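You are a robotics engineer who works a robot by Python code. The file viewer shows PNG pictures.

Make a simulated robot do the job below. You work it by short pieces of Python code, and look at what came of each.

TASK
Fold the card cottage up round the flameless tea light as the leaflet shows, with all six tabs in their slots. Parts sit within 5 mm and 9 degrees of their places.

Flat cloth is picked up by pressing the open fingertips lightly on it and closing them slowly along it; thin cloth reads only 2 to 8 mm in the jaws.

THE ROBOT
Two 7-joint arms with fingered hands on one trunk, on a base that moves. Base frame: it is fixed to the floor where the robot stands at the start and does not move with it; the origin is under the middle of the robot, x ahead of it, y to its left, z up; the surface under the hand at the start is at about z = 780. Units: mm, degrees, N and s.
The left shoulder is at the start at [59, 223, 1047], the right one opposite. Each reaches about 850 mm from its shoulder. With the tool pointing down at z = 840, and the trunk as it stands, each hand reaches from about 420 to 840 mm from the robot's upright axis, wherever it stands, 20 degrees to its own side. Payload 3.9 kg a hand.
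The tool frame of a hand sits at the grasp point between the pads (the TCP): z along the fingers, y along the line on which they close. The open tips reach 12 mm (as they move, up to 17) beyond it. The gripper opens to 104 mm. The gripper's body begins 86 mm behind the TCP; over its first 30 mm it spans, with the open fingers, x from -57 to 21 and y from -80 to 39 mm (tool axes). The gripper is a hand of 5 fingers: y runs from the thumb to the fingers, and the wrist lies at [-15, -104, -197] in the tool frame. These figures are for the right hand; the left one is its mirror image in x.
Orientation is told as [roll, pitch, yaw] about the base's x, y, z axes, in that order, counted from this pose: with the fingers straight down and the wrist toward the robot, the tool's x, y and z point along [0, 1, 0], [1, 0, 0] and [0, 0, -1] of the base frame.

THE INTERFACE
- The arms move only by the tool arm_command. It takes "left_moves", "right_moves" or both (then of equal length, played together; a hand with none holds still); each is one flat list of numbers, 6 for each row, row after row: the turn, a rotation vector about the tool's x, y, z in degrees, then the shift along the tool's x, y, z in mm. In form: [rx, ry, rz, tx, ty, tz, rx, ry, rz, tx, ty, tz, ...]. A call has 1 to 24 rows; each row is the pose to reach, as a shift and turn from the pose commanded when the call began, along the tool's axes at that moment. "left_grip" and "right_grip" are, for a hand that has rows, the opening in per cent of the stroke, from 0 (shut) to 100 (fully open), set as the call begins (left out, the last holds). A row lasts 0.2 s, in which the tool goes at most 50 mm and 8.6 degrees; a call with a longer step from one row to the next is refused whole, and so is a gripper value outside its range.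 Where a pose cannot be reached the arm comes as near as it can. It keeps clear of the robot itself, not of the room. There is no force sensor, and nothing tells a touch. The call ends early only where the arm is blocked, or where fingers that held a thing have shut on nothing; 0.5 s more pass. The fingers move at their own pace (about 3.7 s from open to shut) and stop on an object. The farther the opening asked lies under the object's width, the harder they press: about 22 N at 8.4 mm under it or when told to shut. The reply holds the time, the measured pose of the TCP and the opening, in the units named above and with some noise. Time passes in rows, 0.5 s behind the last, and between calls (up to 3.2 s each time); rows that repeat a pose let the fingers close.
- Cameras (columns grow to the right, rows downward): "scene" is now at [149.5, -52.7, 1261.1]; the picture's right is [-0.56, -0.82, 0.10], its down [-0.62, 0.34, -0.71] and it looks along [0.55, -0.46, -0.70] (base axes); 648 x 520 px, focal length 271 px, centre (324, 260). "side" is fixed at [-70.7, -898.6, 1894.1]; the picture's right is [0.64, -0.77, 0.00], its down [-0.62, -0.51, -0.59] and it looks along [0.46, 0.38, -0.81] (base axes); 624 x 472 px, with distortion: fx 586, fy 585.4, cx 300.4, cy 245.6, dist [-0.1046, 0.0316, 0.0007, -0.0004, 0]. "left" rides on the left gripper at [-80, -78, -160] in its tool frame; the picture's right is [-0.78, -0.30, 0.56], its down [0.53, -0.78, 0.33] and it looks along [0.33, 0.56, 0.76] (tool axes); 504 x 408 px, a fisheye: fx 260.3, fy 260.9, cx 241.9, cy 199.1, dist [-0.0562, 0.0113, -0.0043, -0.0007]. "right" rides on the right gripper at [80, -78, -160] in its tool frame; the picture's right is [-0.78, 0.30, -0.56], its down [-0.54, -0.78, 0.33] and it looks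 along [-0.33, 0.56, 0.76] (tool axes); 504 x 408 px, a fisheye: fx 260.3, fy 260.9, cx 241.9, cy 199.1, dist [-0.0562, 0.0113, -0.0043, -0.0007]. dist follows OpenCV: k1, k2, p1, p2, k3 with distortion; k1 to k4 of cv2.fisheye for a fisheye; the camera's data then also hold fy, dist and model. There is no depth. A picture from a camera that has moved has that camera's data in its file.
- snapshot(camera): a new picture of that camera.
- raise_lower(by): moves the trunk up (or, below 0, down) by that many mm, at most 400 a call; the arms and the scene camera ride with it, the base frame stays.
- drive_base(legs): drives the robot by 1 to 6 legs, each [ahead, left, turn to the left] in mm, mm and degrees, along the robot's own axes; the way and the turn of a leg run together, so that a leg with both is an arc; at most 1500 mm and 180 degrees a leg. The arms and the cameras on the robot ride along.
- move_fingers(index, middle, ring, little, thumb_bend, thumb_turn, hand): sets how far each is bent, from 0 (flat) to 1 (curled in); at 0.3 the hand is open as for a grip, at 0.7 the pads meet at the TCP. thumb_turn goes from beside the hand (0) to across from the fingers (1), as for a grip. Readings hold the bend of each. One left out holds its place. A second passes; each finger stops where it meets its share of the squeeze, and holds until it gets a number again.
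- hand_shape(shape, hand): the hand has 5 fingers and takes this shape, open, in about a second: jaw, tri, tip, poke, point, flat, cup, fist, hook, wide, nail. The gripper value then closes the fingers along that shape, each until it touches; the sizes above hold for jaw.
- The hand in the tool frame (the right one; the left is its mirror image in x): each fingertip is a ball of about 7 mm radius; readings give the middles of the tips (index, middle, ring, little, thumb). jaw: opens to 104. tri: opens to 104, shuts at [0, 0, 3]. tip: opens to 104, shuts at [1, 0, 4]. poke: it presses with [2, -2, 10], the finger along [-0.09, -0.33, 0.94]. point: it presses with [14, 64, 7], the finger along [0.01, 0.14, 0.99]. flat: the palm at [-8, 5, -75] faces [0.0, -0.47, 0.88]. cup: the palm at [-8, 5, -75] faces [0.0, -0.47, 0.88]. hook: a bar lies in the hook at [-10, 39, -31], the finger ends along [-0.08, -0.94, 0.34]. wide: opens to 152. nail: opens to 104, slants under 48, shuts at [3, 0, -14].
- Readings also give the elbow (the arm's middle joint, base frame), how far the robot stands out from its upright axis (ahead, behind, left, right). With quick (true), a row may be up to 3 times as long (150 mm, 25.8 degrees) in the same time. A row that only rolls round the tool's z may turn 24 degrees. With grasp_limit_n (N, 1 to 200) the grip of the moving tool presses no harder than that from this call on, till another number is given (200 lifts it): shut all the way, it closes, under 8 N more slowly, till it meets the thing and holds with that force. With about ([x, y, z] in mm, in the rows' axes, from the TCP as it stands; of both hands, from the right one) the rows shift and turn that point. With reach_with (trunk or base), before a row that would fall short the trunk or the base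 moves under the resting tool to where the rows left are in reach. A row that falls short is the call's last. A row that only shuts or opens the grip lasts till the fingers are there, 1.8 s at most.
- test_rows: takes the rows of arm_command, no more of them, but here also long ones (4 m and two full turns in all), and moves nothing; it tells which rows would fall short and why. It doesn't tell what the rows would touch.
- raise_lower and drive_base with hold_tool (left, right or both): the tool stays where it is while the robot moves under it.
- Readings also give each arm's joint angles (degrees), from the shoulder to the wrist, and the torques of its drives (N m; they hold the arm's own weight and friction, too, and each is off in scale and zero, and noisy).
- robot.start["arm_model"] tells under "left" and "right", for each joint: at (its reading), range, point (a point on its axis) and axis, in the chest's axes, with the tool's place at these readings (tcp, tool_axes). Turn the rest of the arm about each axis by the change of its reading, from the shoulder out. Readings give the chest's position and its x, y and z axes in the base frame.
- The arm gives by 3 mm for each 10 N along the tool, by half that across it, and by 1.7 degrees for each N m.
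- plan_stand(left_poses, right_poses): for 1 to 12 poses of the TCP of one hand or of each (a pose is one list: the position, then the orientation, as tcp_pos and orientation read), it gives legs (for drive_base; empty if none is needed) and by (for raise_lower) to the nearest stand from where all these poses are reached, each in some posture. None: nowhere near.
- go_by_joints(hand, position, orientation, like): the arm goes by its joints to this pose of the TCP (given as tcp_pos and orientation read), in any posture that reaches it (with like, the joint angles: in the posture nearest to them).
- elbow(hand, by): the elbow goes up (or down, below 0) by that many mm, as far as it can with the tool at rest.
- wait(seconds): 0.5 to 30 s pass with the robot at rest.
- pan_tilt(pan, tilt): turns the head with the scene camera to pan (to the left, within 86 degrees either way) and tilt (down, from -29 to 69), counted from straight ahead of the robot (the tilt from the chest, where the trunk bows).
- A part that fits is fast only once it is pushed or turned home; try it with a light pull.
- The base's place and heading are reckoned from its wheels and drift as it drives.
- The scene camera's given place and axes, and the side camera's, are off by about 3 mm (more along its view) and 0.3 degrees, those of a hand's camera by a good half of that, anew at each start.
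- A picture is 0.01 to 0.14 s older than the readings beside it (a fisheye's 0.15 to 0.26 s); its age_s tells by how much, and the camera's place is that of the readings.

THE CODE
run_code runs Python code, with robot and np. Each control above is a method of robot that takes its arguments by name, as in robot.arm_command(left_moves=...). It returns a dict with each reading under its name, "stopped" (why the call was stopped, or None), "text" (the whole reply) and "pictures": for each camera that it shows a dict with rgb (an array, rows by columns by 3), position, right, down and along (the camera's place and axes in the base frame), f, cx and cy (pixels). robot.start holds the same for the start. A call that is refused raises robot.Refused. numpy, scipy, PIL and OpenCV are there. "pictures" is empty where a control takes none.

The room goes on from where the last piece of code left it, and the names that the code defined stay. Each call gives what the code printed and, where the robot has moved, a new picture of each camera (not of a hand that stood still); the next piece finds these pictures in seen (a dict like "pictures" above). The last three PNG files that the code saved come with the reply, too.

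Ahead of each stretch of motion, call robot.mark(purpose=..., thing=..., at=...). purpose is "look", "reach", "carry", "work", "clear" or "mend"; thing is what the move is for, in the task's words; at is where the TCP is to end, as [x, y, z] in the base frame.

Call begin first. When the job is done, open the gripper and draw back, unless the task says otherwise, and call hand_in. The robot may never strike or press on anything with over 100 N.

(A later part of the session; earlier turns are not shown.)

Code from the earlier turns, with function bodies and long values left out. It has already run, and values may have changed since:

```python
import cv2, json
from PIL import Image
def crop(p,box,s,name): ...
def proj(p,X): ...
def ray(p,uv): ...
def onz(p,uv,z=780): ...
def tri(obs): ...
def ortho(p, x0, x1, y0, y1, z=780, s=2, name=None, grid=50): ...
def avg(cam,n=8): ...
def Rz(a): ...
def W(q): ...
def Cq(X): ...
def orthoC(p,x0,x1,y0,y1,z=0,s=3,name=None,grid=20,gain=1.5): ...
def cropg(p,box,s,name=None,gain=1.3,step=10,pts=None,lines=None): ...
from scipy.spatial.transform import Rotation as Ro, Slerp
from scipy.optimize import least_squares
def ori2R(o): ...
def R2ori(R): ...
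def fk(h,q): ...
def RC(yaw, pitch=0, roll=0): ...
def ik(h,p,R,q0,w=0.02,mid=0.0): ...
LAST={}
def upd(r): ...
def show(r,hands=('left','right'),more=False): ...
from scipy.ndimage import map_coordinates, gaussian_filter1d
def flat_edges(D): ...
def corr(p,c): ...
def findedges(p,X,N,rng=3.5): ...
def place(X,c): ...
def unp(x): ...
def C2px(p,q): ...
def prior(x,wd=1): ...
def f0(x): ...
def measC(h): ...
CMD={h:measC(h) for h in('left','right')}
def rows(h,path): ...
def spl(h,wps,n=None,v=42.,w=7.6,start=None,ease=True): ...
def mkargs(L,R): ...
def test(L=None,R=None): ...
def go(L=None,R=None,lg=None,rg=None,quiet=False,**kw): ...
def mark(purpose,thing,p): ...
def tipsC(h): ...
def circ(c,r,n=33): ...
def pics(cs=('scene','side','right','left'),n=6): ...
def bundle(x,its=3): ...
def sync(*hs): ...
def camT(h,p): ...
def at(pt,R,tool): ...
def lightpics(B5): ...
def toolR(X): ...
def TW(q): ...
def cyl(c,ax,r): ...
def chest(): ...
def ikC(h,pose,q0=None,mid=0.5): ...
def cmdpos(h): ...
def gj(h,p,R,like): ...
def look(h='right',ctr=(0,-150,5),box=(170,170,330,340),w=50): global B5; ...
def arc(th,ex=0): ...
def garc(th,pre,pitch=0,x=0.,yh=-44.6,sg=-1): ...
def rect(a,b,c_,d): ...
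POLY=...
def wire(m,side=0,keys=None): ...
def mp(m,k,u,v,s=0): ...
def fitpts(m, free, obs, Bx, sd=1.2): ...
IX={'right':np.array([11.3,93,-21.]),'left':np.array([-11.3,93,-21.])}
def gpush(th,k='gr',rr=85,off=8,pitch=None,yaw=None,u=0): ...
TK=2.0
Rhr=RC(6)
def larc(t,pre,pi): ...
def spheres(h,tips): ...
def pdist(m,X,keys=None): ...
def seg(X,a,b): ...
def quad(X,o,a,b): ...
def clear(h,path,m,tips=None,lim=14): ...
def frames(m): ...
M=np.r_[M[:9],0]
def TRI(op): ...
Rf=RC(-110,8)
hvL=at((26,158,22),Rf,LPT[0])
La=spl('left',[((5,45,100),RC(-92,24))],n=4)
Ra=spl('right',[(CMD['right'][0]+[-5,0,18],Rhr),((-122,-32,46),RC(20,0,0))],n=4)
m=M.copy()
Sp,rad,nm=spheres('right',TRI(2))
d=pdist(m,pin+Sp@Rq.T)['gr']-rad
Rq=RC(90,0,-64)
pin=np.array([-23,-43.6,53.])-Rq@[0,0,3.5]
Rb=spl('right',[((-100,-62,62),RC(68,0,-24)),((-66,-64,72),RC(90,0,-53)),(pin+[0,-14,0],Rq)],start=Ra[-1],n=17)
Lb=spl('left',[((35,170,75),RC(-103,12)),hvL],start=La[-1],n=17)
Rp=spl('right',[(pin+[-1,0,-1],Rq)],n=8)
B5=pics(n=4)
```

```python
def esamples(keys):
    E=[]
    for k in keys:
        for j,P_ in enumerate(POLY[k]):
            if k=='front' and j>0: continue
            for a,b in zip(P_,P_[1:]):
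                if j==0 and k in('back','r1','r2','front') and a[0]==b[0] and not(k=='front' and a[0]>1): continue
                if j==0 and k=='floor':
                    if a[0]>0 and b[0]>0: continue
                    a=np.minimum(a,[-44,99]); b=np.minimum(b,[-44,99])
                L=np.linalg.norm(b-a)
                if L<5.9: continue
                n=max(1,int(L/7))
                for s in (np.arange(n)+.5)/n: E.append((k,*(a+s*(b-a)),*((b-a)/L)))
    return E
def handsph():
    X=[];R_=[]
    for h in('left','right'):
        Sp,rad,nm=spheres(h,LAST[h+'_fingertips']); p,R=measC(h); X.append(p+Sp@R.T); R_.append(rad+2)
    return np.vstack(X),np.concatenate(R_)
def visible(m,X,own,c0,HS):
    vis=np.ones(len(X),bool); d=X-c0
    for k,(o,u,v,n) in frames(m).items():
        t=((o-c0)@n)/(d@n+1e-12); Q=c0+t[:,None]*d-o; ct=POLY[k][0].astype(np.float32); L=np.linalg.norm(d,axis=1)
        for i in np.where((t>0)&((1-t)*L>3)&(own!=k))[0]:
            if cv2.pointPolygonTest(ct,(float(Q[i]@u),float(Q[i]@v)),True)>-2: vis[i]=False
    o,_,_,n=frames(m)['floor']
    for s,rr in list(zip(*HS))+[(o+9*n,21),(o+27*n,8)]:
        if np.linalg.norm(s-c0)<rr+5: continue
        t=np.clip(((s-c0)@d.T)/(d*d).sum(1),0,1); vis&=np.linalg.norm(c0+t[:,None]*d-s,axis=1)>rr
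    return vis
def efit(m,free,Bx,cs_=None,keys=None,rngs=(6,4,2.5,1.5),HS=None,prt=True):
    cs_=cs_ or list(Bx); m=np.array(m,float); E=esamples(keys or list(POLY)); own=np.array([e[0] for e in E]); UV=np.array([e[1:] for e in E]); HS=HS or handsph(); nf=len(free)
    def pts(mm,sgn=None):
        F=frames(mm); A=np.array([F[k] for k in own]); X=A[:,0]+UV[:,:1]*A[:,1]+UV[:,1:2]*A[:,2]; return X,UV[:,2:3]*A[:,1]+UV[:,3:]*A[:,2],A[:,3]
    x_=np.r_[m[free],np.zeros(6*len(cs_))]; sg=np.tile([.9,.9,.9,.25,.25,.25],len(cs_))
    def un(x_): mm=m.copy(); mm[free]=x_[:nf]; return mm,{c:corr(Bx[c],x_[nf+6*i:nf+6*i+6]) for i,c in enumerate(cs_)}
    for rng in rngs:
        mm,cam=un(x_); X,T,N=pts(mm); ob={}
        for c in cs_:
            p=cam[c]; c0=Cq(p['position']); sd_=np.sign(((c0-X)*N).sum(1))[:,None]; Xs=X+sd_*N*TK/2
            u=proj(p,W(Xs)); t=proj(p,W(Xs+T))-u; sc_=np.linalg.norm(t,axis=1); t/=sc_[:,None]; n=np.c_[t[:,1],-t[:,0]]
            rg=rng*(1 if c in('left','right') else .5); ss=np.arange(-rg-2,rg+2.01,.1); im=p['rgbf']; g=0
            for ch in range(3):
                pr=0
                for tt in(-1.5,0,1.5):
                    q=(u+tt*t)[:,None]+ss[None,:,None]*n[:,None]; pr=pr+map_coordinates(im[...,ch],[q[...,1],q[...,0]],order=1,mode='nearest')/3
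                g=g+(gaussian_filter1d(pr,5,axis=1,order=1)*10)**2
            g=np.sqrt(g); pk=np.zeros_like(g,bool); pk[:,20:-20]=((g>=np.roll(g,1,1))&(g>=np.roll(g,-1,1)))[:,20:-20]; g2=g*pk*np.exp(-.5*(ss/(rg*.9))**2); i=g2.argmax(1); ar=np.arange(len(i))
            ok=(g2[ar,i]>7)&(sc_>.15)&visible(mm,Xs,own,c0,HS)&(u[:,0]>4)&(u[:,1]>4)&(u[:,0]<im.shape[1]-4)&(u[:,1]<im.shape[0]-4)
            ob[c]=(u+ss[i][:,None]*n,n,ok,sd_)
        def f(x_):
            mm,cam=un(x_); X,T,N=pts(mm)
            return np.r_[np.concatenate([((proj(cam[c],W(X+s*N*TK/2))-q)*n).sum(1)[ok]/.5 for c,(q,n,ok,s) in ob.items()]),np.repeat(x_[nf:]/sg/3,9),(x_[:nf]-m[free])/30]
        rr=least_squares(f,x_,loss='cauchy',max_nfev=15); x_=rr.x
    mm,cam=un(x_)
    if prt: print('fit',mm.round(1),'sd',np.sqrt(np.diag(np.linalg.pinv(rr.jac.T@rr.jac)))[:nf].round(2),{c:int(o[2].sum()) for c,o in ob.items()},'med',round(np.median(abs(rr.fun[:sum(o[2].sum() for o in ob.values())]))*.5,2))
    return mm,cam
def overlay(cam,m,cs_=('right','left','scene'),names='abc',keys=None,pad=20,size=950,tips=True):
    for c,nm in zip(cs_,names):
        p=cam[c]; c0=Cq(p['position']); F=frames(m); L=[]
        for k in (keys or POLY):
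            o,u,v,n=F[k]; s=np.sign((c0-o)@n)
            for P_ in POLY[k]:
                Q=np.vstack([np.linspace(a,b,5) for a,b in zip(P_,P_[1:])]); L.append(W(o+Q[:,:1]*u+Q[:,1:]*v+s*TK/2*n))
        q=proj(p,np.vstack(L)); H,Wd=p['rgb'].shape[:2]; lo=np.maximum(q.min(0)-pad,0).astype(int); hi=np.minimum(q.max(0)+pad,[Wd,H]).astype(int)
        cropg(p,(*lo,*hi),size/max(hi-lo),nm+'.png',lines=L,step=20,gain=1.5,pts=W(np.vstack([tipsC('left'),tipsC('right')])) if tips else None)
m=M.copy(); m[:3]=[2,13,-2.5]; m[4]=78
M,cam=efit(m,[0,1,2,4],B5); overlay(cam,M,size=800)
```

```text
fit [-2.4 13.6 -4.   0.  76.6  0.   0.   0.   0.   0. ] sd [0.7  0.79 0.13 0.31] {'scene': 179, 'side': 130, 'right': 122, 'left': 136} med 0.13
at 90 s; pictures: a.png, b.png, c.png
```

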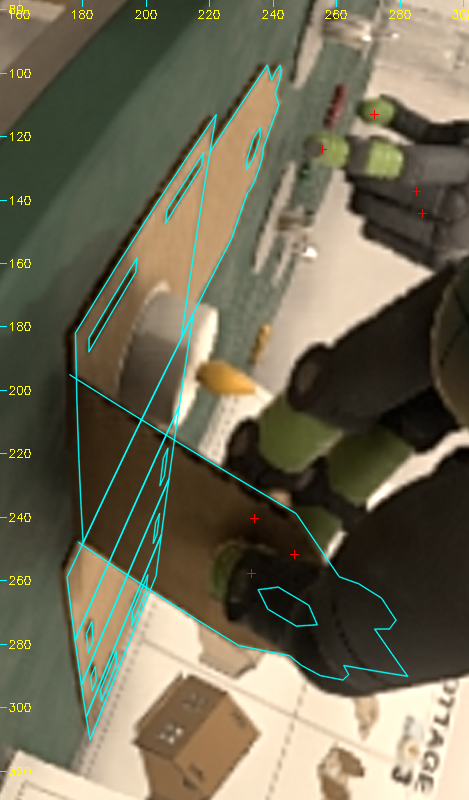

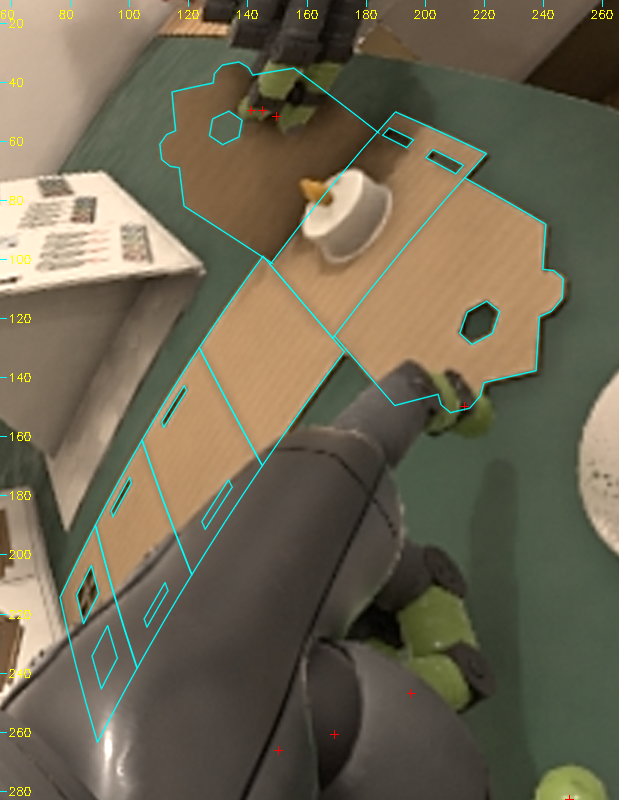

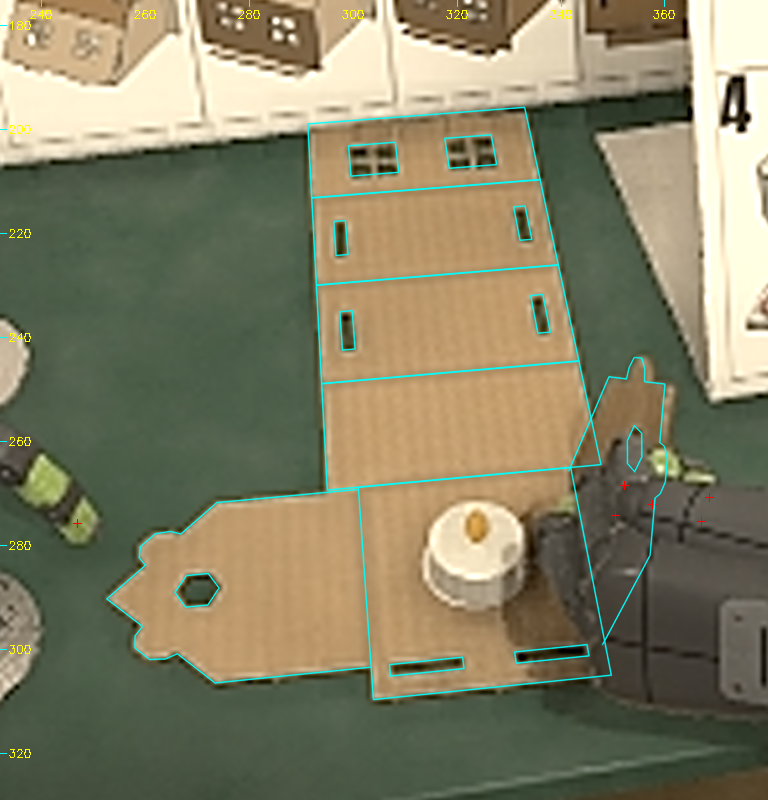

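```python
def rigid(m0,m1,pose,k='gr'):
    a=frames(m0)[k]; b=frames(m1)[k]; T=np.array(b[1:]).T@np.array(a[1:]); return (b[0]+T@(pose[0]-a[0]),T@pose[1])
Mg=M.copy(); Pg=CMD['right']
def mt(t,dx=-7): m=Mg.copy(); m[9]=t; m[0]+=dx; return m
Rp=[rigid(Mg,mt(14*s,-7*s),Pg) for s in (.06,.2,.4,.6,.8,.94,1)]
IX['left']=np.array([-11.3,94.5,-23.])
ent=mp(mt(14),'gl',30,106); ent[2]=10.5; print(ent)
Lp=spl('left',[at(ent,Rf,IX['left'])],n=7)
tp=np.array(LAST['left_fingertips']); tp[0]=IX['left']; clear('left',Lp,mt(14),tp)
mark('work','card cottage floor',Rp[-1][0])
r=go(Lp,Rp); print(tipsC('right').round(1)); print(tipsC('left').round(1))
B5=pics(n=4); m=mt(14); m[5:9]=[-8,-6,-4,-2]; m[3]=-3
overlay(B5,m,size=800)
```

```text
[ 28.15814452 162.30395903  10.5       ]
left {'gl': (6.6, 'iT', 1), 'table': (3.5, 'iT', 6)}
left err [0.1 0.3 0.4] [-0.   0.2  0.1]
right err [0.4 0.2 1. ] [0.3 0.1 0. ]
t 92.2 stopped None
left C [ 71.9 249.6   1.3] [  -0.2    7.9 -110. ] open 111.8 fingers [0.0, 0.93, 0.95, 0.96, 0.41, 1.0] 
  q [81.7, 53.4, -72.4, 84.3, 106.2, -81.1, -69.9] elbow [-129.  501.  206.] 
  tips [[-10.6, 96.0, -25.1], [9.0, -3.6, -46.7], [25.0, -7.5, -55.6], [36.2, -7.7, -62.8], [-1.5, -29.8, -15.8]] 
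  tq [13.3, 4.08, 7.25, 2.51, 0.64, 0.46, 0.03]
right C [-47.8 -42.4  61.7] [-77.9   0.7  89.9] open 1.5 tri [0.7, 0.71, 1.0, 1.0, 0.69, 1.0] 
  q [61.4, 53.9, -82.9, 134.6, -15.8, -30.6, -7.3] elbow [-374. -417.  137.] 
  tips [[6.0, 6.2, 3.9], [-12.3, 2.9, 2.2], [-25.2, -4.8, -65.0], [-36.7, -5.2, -70.7], [-1.2, -6.4, 1.7]] 
  tq [9.24, 2.49, 5.03, 4.05, -0.71, 0.26, -0.05]
[[ -45.2  -36.3   54.9]
 [ -43.   -39.4   73.2]
 [-106.   -46.7  100. ]
 [-109.2  -46.9  112.5]
 [ -45.9  -48.8   62.6]]
[[ 28.4 160.6  13. ]
 [ 79.6 243.8  48. ]
 [ 95.6 240.8  57.3]
 [105.8 236.3  64.4]
 [ 79.9 275.8  21.1]]
at 92 s; pictures: scene, right, left, side, a.png, b.png, c.png
```

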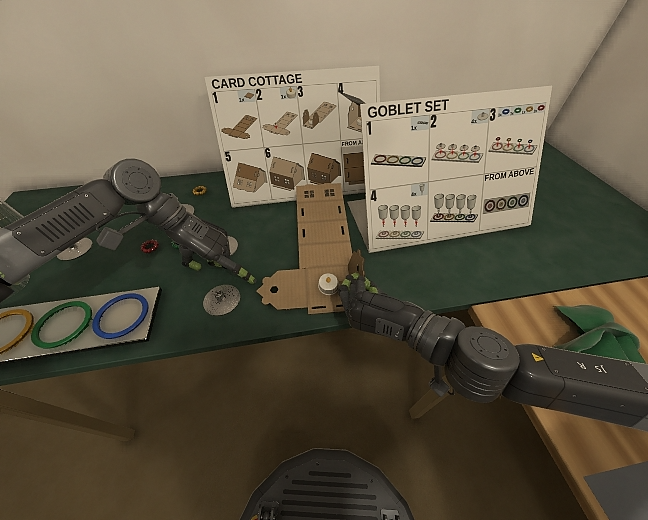

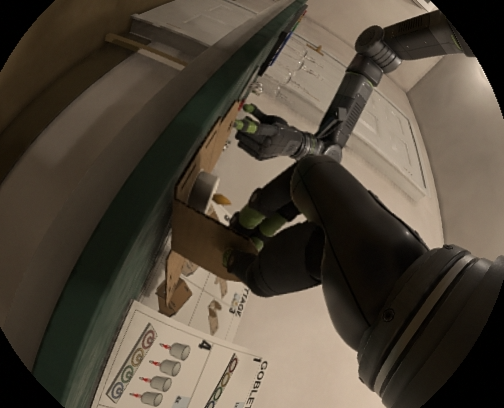

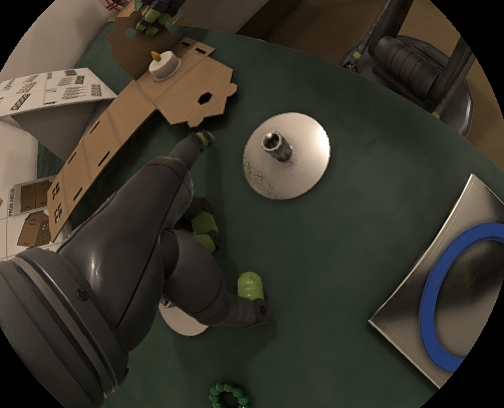

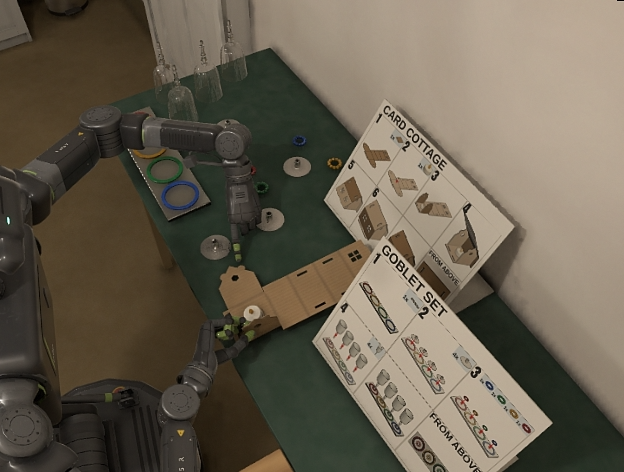

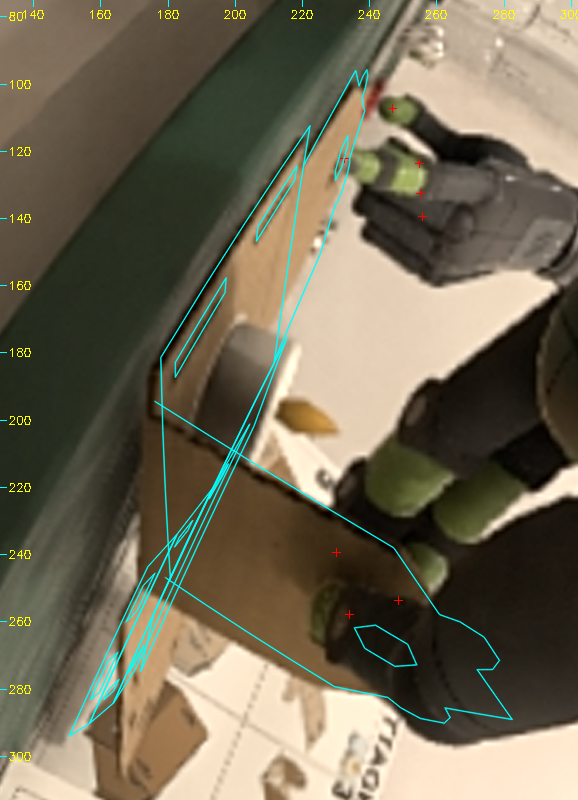

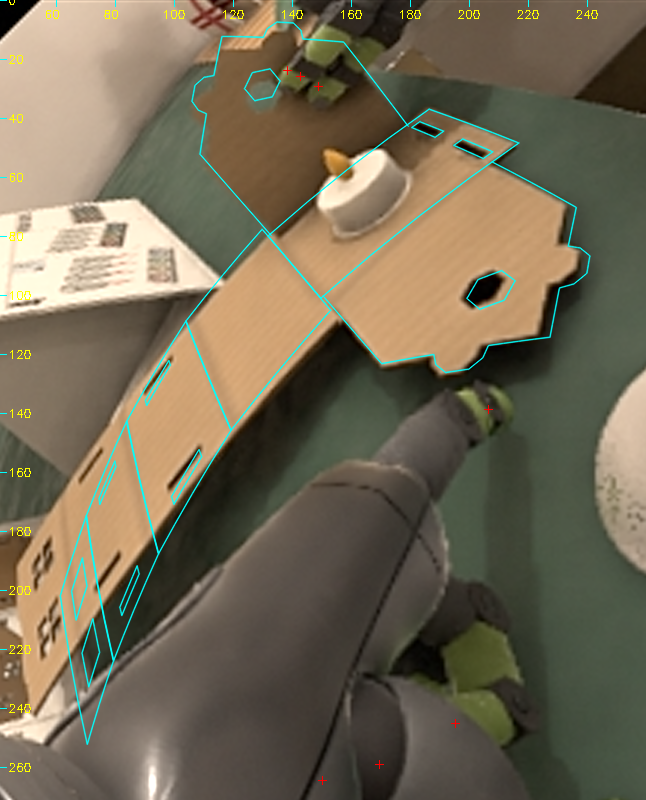

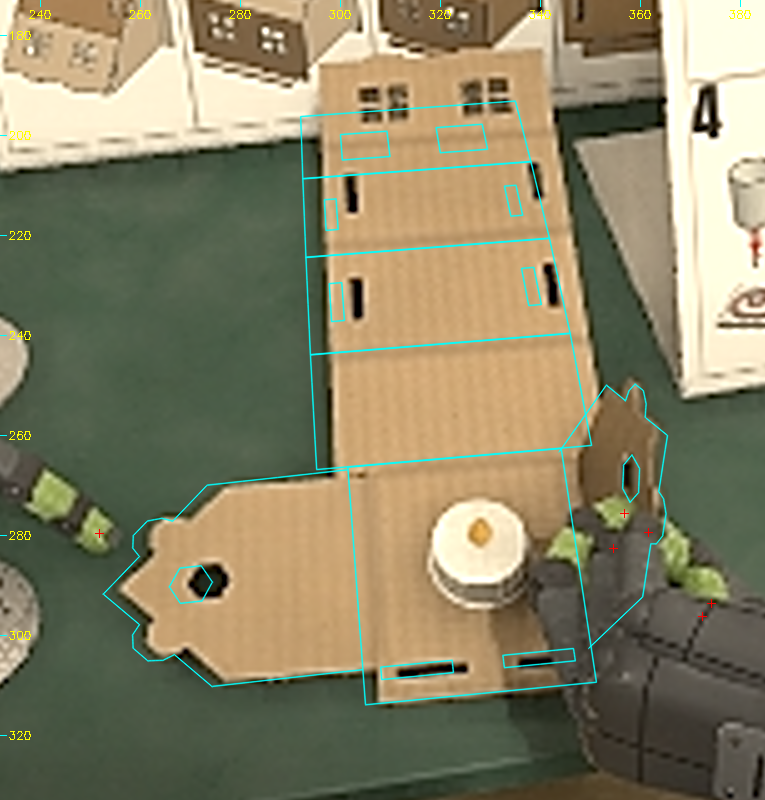

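```python
m=np.array([-7,7.5,-4.8,0,82,-3,-2,0,0,13.])
M,cam=efit(m,[0,1,2,3,4,5,6,7,8,9],B5,rngs=(8,6,4,2.5,1.5)); overlay(cam,M,size=800)
for u,v in[(43,59),(30,80),(24,90),(0,102)]: print(mp(M,'gl',u,v,-1).round(1))
print(mp(M,'front',60,0).round(1))
```

```text
fit [-9.9  9.  -5.   0.7 81.7 -1.1 -0.5  0.3 -0.8 10.3] sd [0.85 0.85 0.12 0.25 0.28 0.47 0.66 0.7  0.79 0.19] {'scene': 175, 'side': 131, 'right': 122, 'left': 184} med 0.15
[ 40.3 109.   18.6]
[ 29.3 131.   16.5]
[ 24.3 141.5  15.6]
[  1.8 155.5  11.4]
[275.8 -16.1  56.5]
at 92 s; pictures: a.png, b.png, c.png
```

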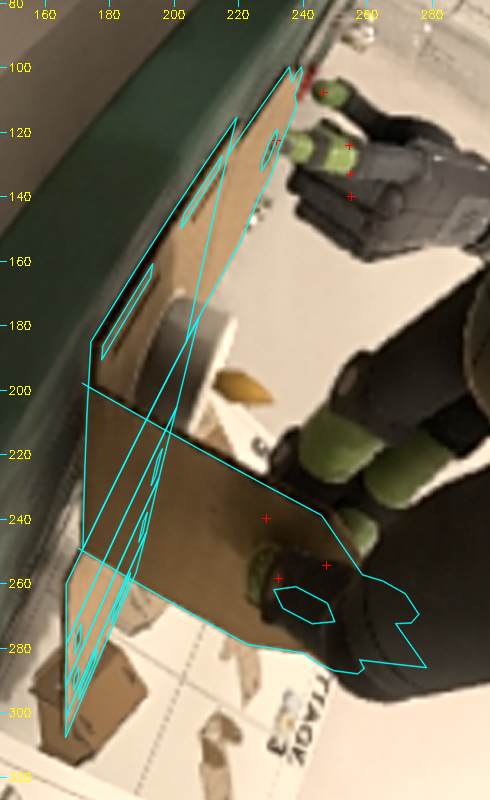

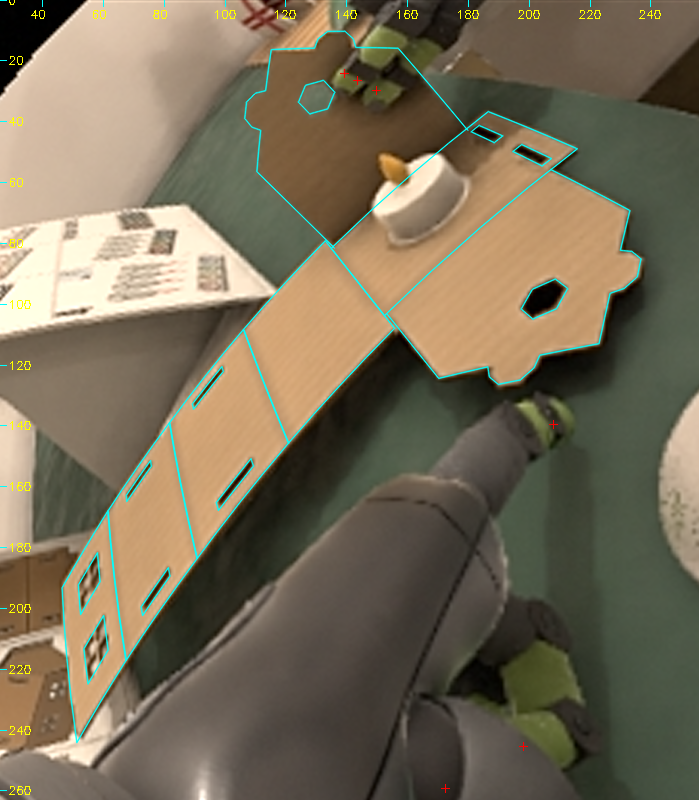

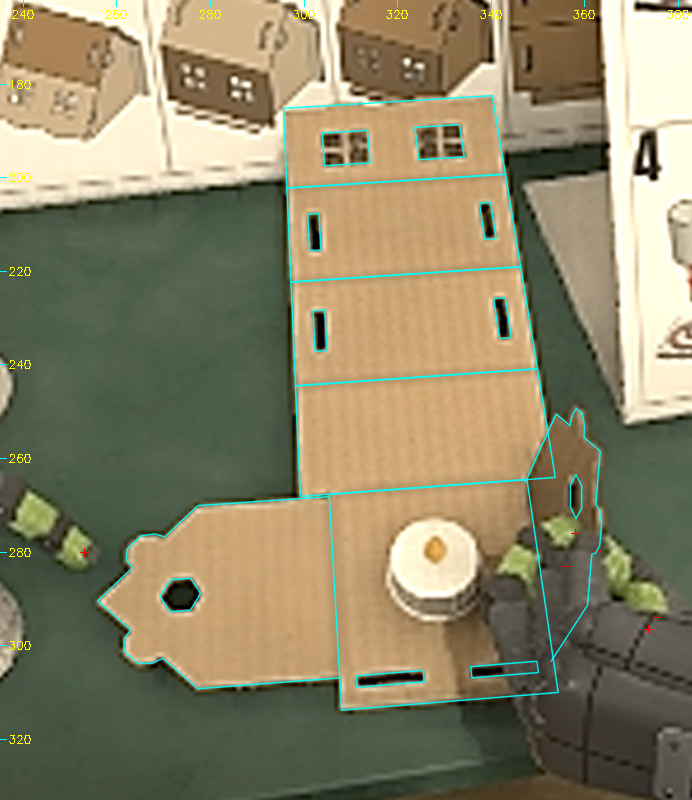

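```python
IX['left']=np.array([-10.8,96,-24.5]); Rf=RC(-108,7)
Lp=[at(p,Rf,IX['left']) for p in [(27.5,155,9.5),(26.5,148,8.5),(25,141,8.5),(24,135,8.5),(23,131,8.5),(22.5,129,8.5),(22,128,8.5),(22,127,8.5)]]
Rp=[CMD['right']]*3+[rigid(Mg,mt(t,-7),Pg) for t in (12.5,9.5,6,3,2)]
Rp=[(p-[0,0,.25*max(0,i-2)],R) for i,(p,R) in enumerate(Rp)]
clear('left',Lp,M)
mark('reach','left gable',Lp[-1][0])
r=go(Lp,Rp); print(tipsC('left').round(1))
B5=pics(n=4)
_f2=frames
def frames(m):
    # optional m[10]: roll about the floor's right edge (left side up); m[11]: height
    F=_f2([0,0,0,*m[3:10]]); T=Ro.from_euler('x',(m[10] if len(m)>10 else 0),degrees=True).as_matrix(); pv=np.array([0,-45.,0]); R=Rz(m[2]); t=np.array([m[0],m[1],m[11] if len(m)>11 else 0])
    return {k:(R@(pv+T@(o-pv))+t,R@T@u,R@T@v,R@T@n) for k,(o,u,v,n) in F.items()}
m=np.r_[M,7,1]; m[9]=2; m[3]=3
M2,cam=efit(m,[0,1,2,3,4,5,9,10,11],B5,rngs=(10,8,6,4,2.5,1.5)); overlay(cam,M2,size=800)
```

```text
left {'gl': (-1.0, 'iT', 6), 'table': (2.1, 'iT', 7)}
left err [ 0.5 -0.4 -2. ] [-0.3  0.2 -0.1]
right err [1.  0.1 0.9] [-0.2 -0.1  0. ]
t 94.3 stopped None
left C [ 63.2 216.8  -6.1] [  -0.1    6.7 -108.1] open 110.0 fingers [0.0, 0.93, 0.95, 0.96, 0.41, 1.0] 
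  q [80.4, 51.4, -72.2, 86.8, 105.0, -77.7, -64.6] elbow [-124.  495.  199.] 
  tips [[-9.7, 95.1, -22.0], [9.0, -3.6, -46.7], [25.0, -7.5, -55.6], [36.2, -7.7, -62.8], [-1.5, -29.8, -15.8]] 
  tq [14.23, 1.7, 7.6, 3.05, 0.69, 0.71, 0.12]
right C [-35.1 -43.3  54.4] [-66.1   0.3  90. ] open 0.1 tri [0.71, 0.71, 1.0, 1.0, 0.69, 1.0] 
  q [75.3, 52.7, -89.5, 132.3, 7.0, -31.4, -10.3] elbow [-343. -420.  177.] 
  tips [[9.7, 3.4, 3.2], [-10.5, 5.4, 1.9], [-25.6, -3.6, -65.4], [-36.7, -5.2, -70.7], [-1.9, -7.8, 1.5]] 
  tq [9.91, 1.45, 4.12, 1.64, -0.07, 0.14, 0.12]
[[ 23.9 127.5   4.7]
 [ 71.2 212.2  40.7]
 [ 87.3 209.9  50. ]
 [ 97.8 205.8  57.1]
 [ 70.4 243.6  13.1]]
fit [-11.5  -8.3  -4.    6.4  96.5   2.6  -0.5   0.3  -0.8  -0.2   0.6  -2.6] sd [0.95 0.91 0.15 0.41 0.43 0.29 0.26 0.23 0.85] {'scene': 160, 'side': 45, 'right': 57, 'left': 161} med 0.24
at 94 s; pictures: scene, right, left, side, a.png, b.png, c.png
```

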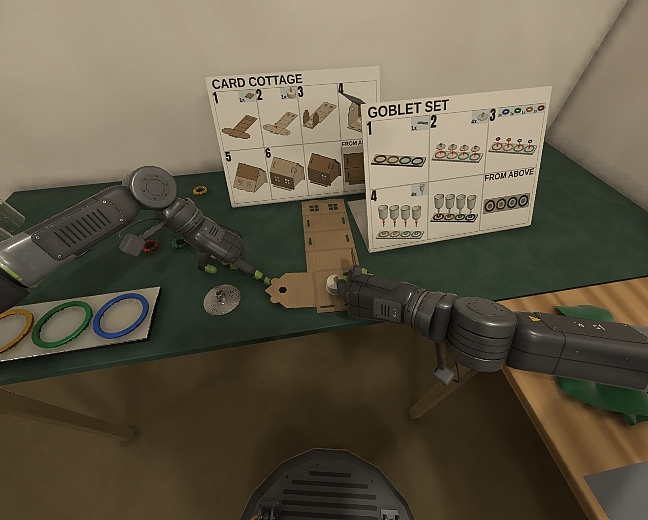

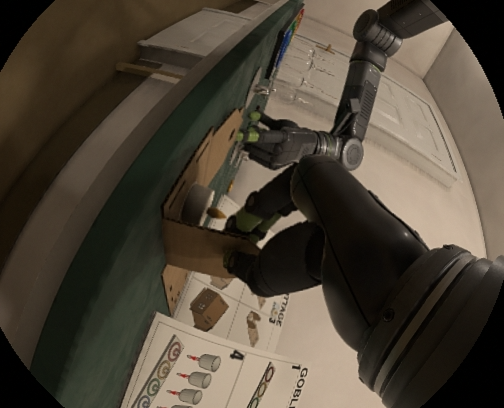

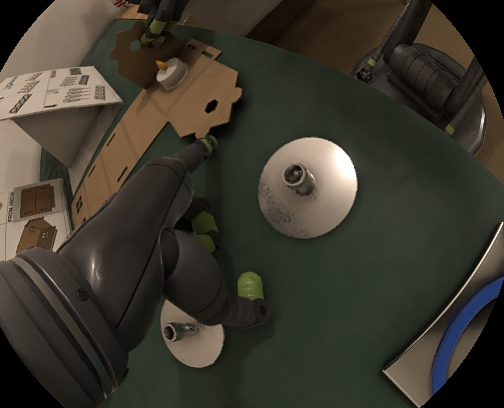

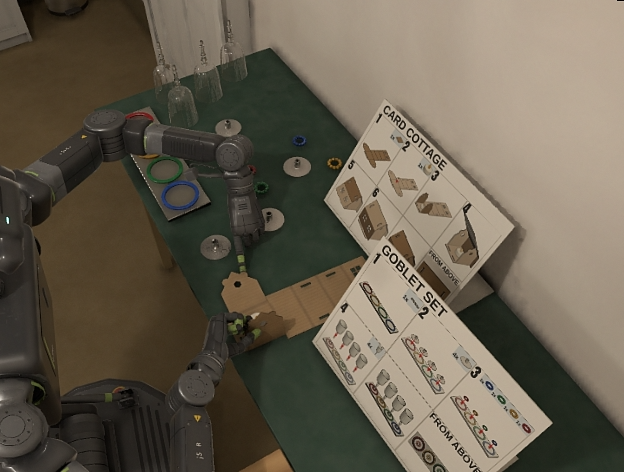

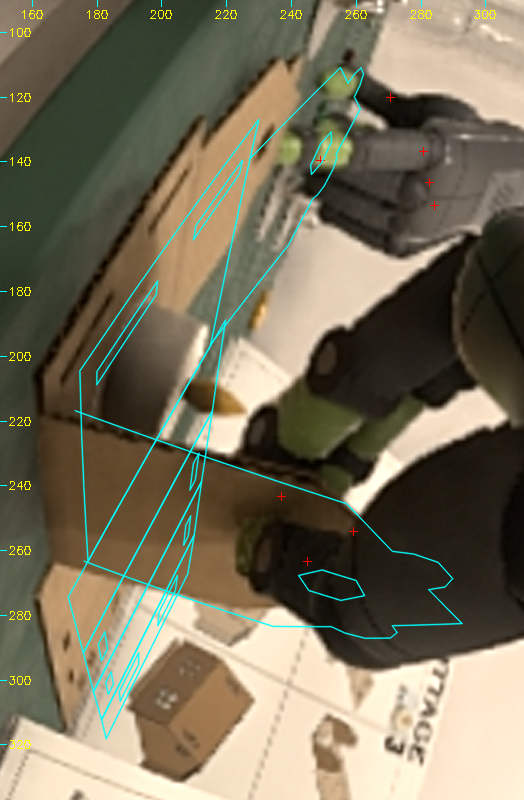

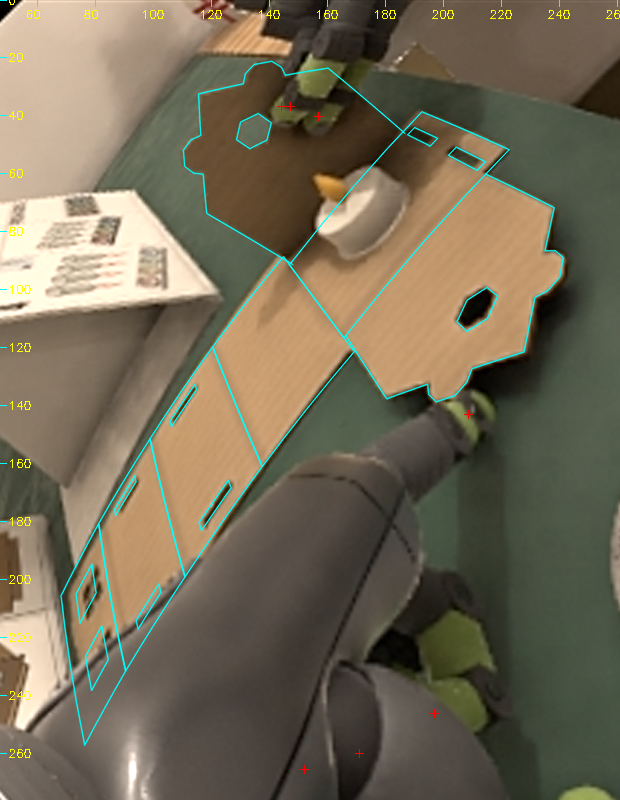

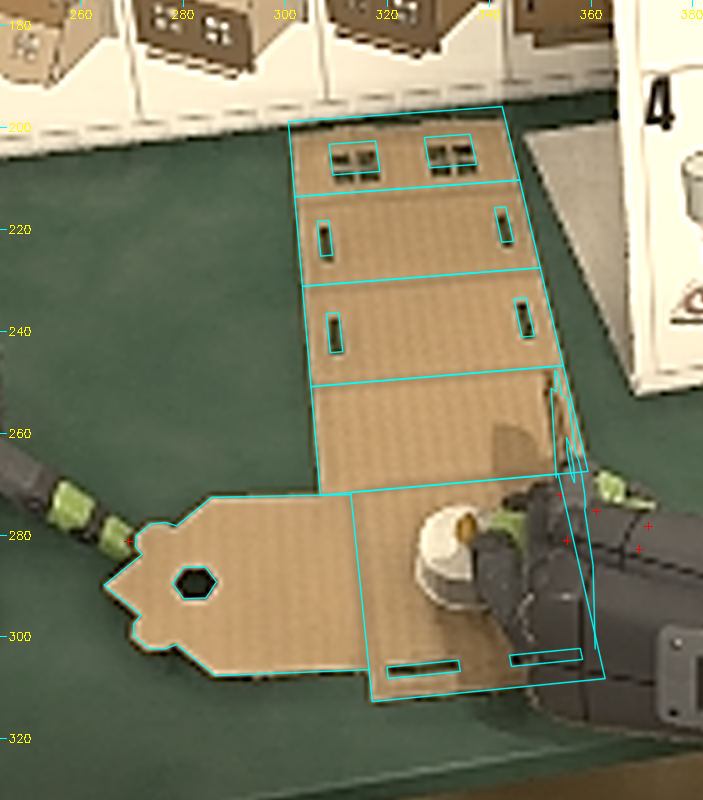

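```python
m=np.array([-11.5,-8.3,-4,5,96.5,0,0,0,0,0,1,0])
M,cam=efit(m,[0,1,2,3,4,9,10],B5); overlay(cam,M,cs_=['right'],size=800)
print(mp(M,'gl',22,90,-1).round(1))
u=proj(B5['left'],W(tipsC('left')[0])).astype(int); a=cropg(B5['left'],(u[0]-25,u[1]-25,u[0]+25,u[1]+25),10,gain=1.8)
u=proj(B5['right'],W(tipsC('left')[0])).astype(int); b=cropg(B5['right'],(u[0]-25,u[1]-25,u[0]+25,u[1]+25),10,gain=1.8)
u=proj(B5['scene'],W(tipsC('left')[0])).astype(int); c_=cropg(B5['scene'],(u[0]-25,u[1]-25,u[0]+25,u[1]+25),10,gain=1.8)
Image.fromarray(np.hstack([a,b,c_])).save('b.png')
print(camT('left',B5['left'])[0].round(1))
```

```text
fit [-12.5 -10.6  -4.1   5.  101.1   0.    0.    0.    0.   -0.1  -0.    0. ] sd [0.83 0.79 0.12 0.21 0.3  0.13 0.14] {'scene': 171, 'side': 114, 'right': 112, 'left': 167} med 0.1
[ 19.  122.3   7.7]
[ 64.7 217.   -5.6]
at 94 s; pictures: a.png, b.png
```

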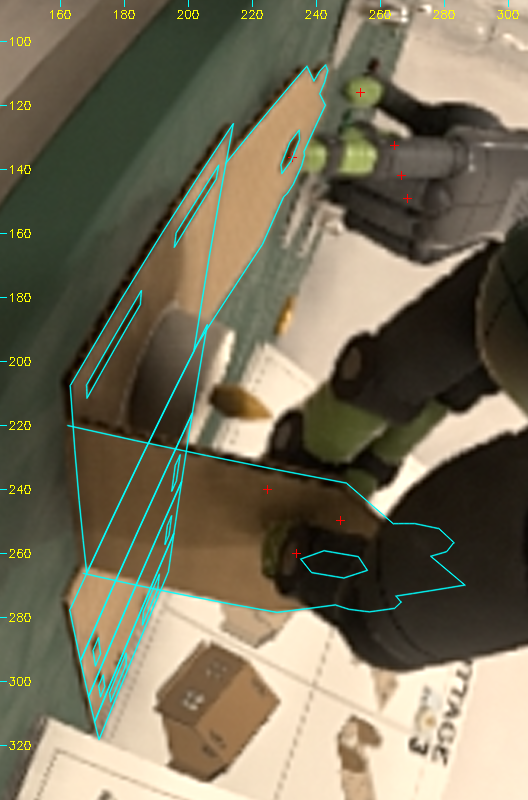

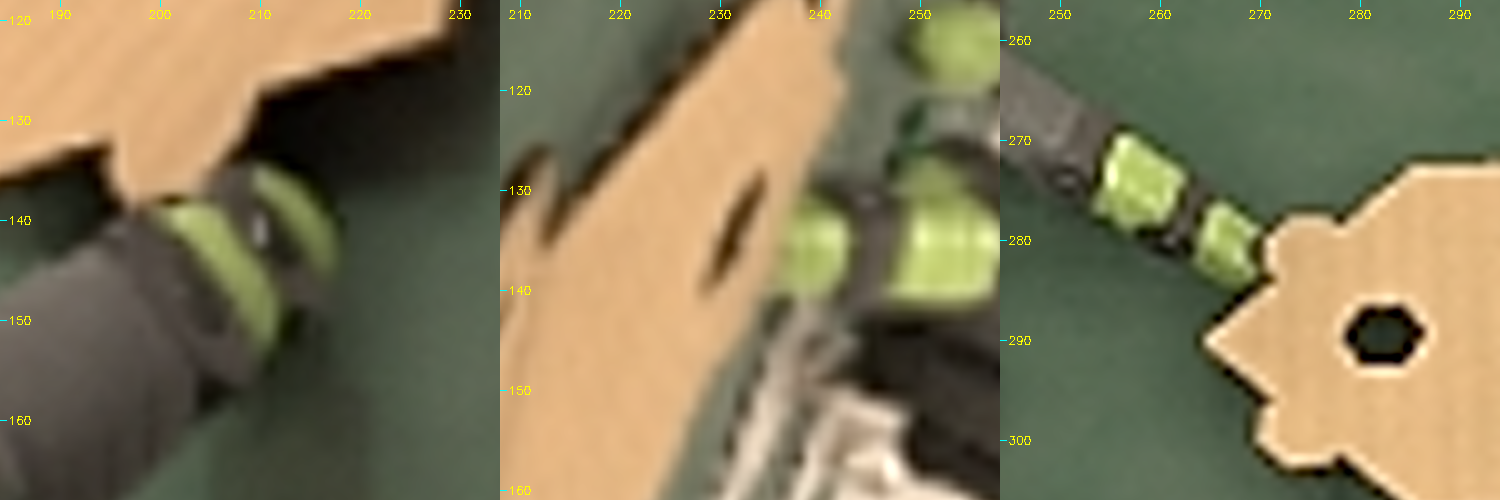

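```python
Rw=RC(90,0,-58); p0,R0_=CMD['right']; ft=mp(M,'floor',-42,15); IT=np.array([8.5,35.5,4])
hold=at((ft[0],ft[1],7.),Rw,IT); print(ft,hold[0],hold[0]+Rw@[0,-36,3])
Rp=[(p0+[-.5*i,2.1*i,-1.0*i],R0_) for i in range(1,10)]
Rp+=spl('right',[(hold[0]+[0,1,6],Rw)],start=Rp[-1],n=4)+[(hold[0]+[0,0,2],Rw),hold]
m=M.copy(); m[4]=85; clear('right',Rp[9:],m,TRI(57)); 
Sp,rad,nm=spheres('right',TRI(57)); X=hold[0]+Sp@Rw.T; d=X[:,2]-rad; print([(nm[i],round(d[i],1),X[i,0].round()) for i in np.argsort(d)[:8]])
test(R=Rp)
```

```text
[-53.35913836   7.37121035   0.95386395] [-52.24701699 -28.12878965  16.32808587] [-49.70287271 -64.12878965  14.73832808]
right {'floor': (-1.3, 'iT', 5), 'gr': (-5.0, 't1.0', 0), 'table': (0.7, 'iT', 5), 'light': (11.1, 'mT', 5)}
[('iT', np.float64(0.7), np.float64(-54.0)), ('iD', np.float64(4.9), np.float64(-65.0)), ('cam', np.float64(5.3), np.float64(-230.0)), ('t1.0', np.float64(6.2), np.float64(-50.0)), ('im', np.float64(12.0), np.float64(-79.0)), ('t0.8', np.float64(13.2), np.float64(-66.0)), ('mT', np.float64(14.7), np.float64(-45.0)), ('iP', np.float64(17.6), np.float64(-92.0))]
every row is in reach
right fingertips at the last pose, as now bent (base frame): [[297.0, -443.0, 787.0], [306.0, -445.0, 804.0], [257.0, -436.0, 852.0], [258.0, -438.0, 866.0], [297.0, -455.0, 797.0]]
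at 94 s; pictures: scene, side
```

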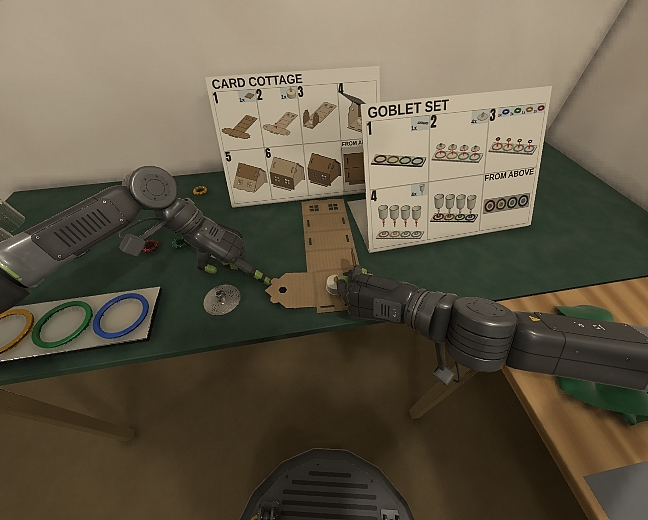

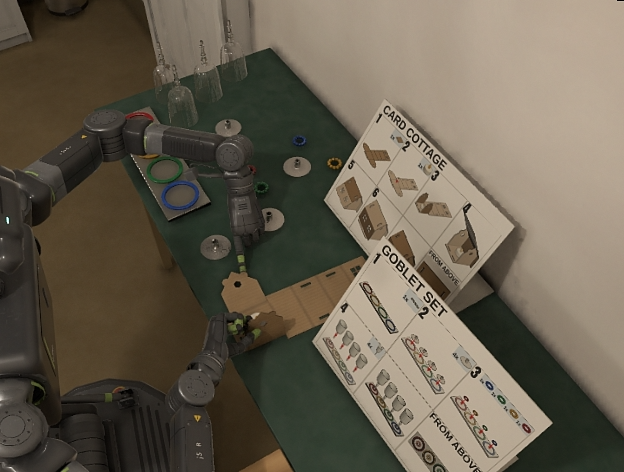

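```python
Rp[-1]=(hold[0]+[0,.3,-1],Rw)
mark('work','card cottage floor',Rp[-1][0])
r=go(R=Rp,rg=55); print(tipsC('right').round(1)); print(tipsC('left').round(1))
B5=pics(n=4); m=M.copy(); m[4]=83
M,cam=efit(m,[0,1,2,3,4],B5,rngs=(8,6,4,2.5,1.5)); overlay(cam,M,size=800)
```

```text
right err [-0.2  1.6  2.2] [ 0.3 -0.3  0.1]
t 97.9 stopped None
right C [-52.5 -26.3  17.5] [-58.3  -0.3  90.1] open 57.7 tri [0.49, 0.48, 0.95, 0.96, 0.47, 1.0] 
  q [74.6, 49.6, -92.0, 131.4, 12.0, -34.0, -10.2] elbow [-328. -412.  172.] 
  tips [[6.4, 34.7, 3.9], [-9.6, 34.0, 4.6], [-24.5, -7.1, -56.2], [-35.5, -7.9, -62.3], [0.0, -37.1, 3.1]] 
  tq [8.59, 1.83, 3.75, 1.93, -0.03, 0.09, 0.06]
[[-52.6   8.5  10.2]
 [-43.6   7.7  23.4]
 [-87.4 -33.7  67.8]
 [-86.8 -34.6  80.4]
 [-49.8 -63.3  15.7]]
[[ 24.2 126.5   5.5]
 [ 71.1 211.9  40.4]
 [ 87.3 209.7  49.7]
 [ 97.7 205.6  56.8]
 [ 70.3 243.4  12.8]]
fit [-19.  -10.7  -5.4   4.5  76.6   0.    0.    0.    0.   -0.1  -0.    0. ] sd [0.8  0.81 0.13 0.21 0.24] {'scene': 164, 'side': 129, 'right': 85, 'left': 146} med 0.14
at 98 s; pictures: scene, right, side, a.png, b.png, c.png
```

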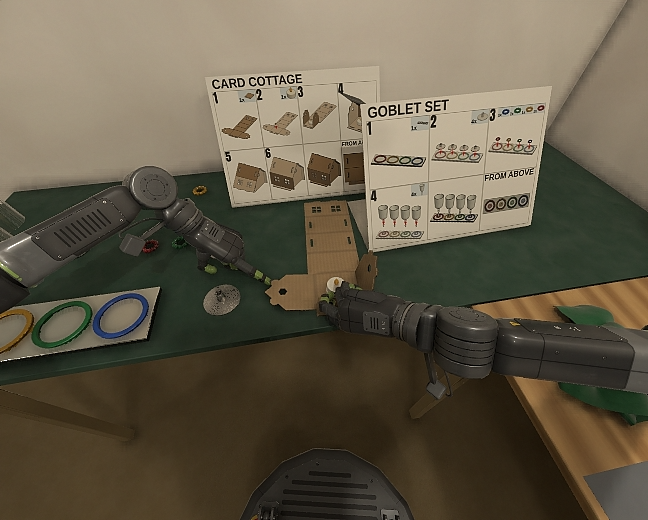

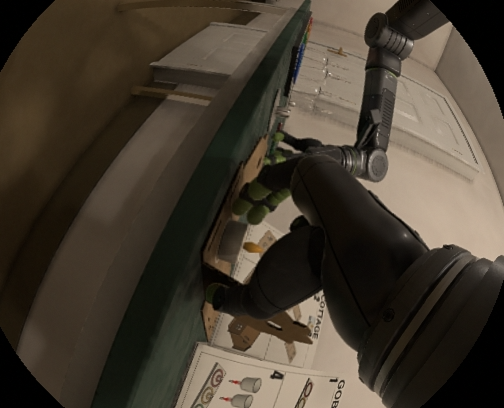

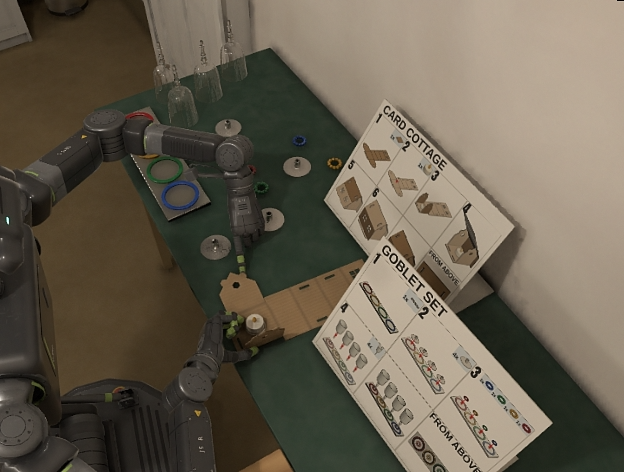

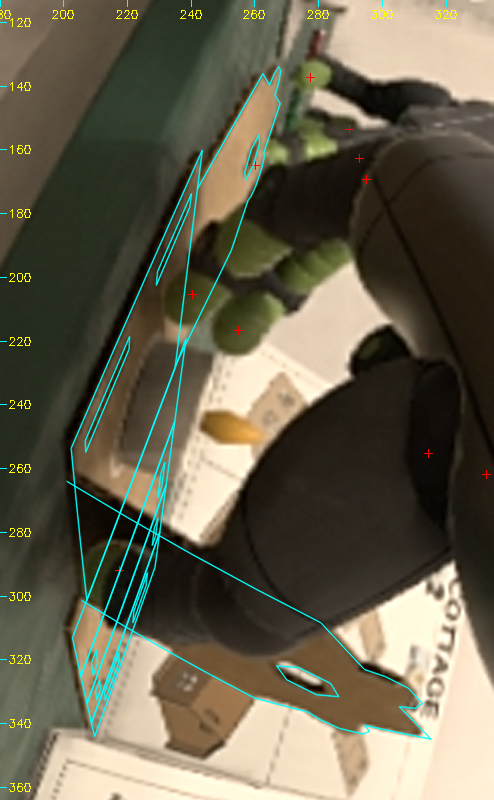

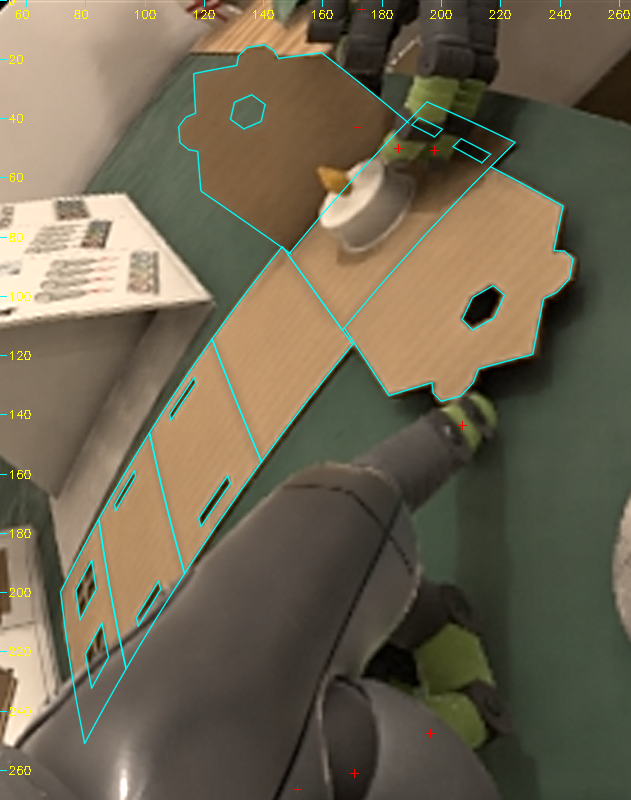

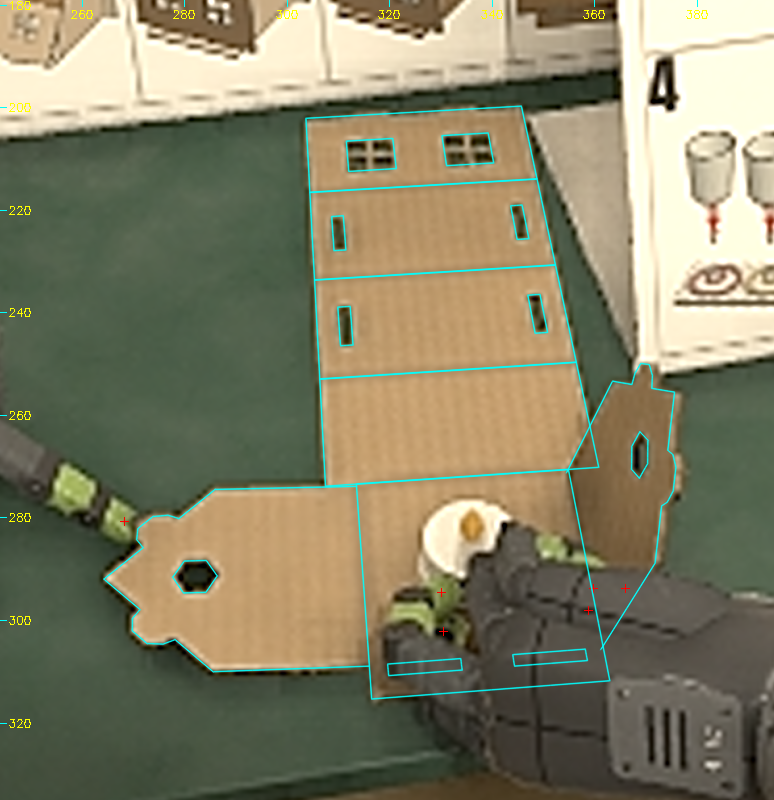

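```python
def mg(th): m=M.copy(); m[3]=th; return m
tc=tipsC('left')[0]; cpt=mp(M,'gl',26.5,87.3); print(tc.round(1),cpt.round(1),np.linalg.norm(tc-cpt))
pm=measC('left')[0]; CP=Rf.T@(cpt-pm)
def lp(th,pre,pitch): return at(mp(mg(th),'gl',26.5-.5*pre,87.3-.86*pre)+[0,0,1],RC(-108,pitch),CP)
Lp=[lp(*a) for a in [(5,2.5,7),(5.5,4.3,7),(8,4.8,7),(13,5,6),(20,5,4),(29,5,1),(39,5,-2),(49,5.3,-5),(57,5.6,-7),(60,6,-8)]]
print(CMD['left'][0],Lp[0][0])
mark('work','left gable',Lp[-1][0])
r=go(Lp); print(tipsC('left').round(1))
B5=pics(n=4)
M2,cam=efit(mg(60),[0,1,2,3,4],B5,rngs=(8,6,4,2.5,1.5)); overlay(cam,M2,size=800)
```

```text
[ 24.2 126.5   5.5] [ 19.8 118.3   7.6] 9.51146665884461
[ 62.63858132 217.12315856  -4.11792375] [ 61.67166826 214.5420666   -4.79008834]
left err [-0.6 -0.1 -0.3] [-0.2  0.1 -0.1]
t 100.4 stopped None
left C [ 53.1 164.1  31.5] [   0.    -8.2 -108.1] open 109.1 fingers [0.03, 0.93, 0.95, 0.96, 0.41, 1.0] 
  q [78.6, 49.3, -67.3, 85.1, 116.6, -74.8, -66.9] elbow [-119.  487.  192.] 
  tips [[-10.8, 94.2, -22.1], [9.0, -3.6, -46.7], [25.0, -7.5, -55.6], [36.2, -7.7, -62.8], [-1.5, -29.8, -15.8]] 
  tq [14.24, 2.78, 7.87, 2.63, 0.95, 0.5, 0.05]
[[ 14.9  81.8  66.8]
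 [ 64.8 171.   77.2]
 [ 81.6 171.   85.5]
 [ 92.7 168.6  92.6]
 [ 61.5 194.8  42.9]]
fit [-17.7  -9.9  -4.7  60.9  76.8   0.    0.    0.    0.   -0.1  -0.    0. ] sd [0.9  0.91 0.14 0.3  0.27] {'scene': 159, 'side': 127, 'right': 57, 'left': 51} med 0.13
at 101 s; pictures: scene, left, side, a.png, b.png, c.png
```

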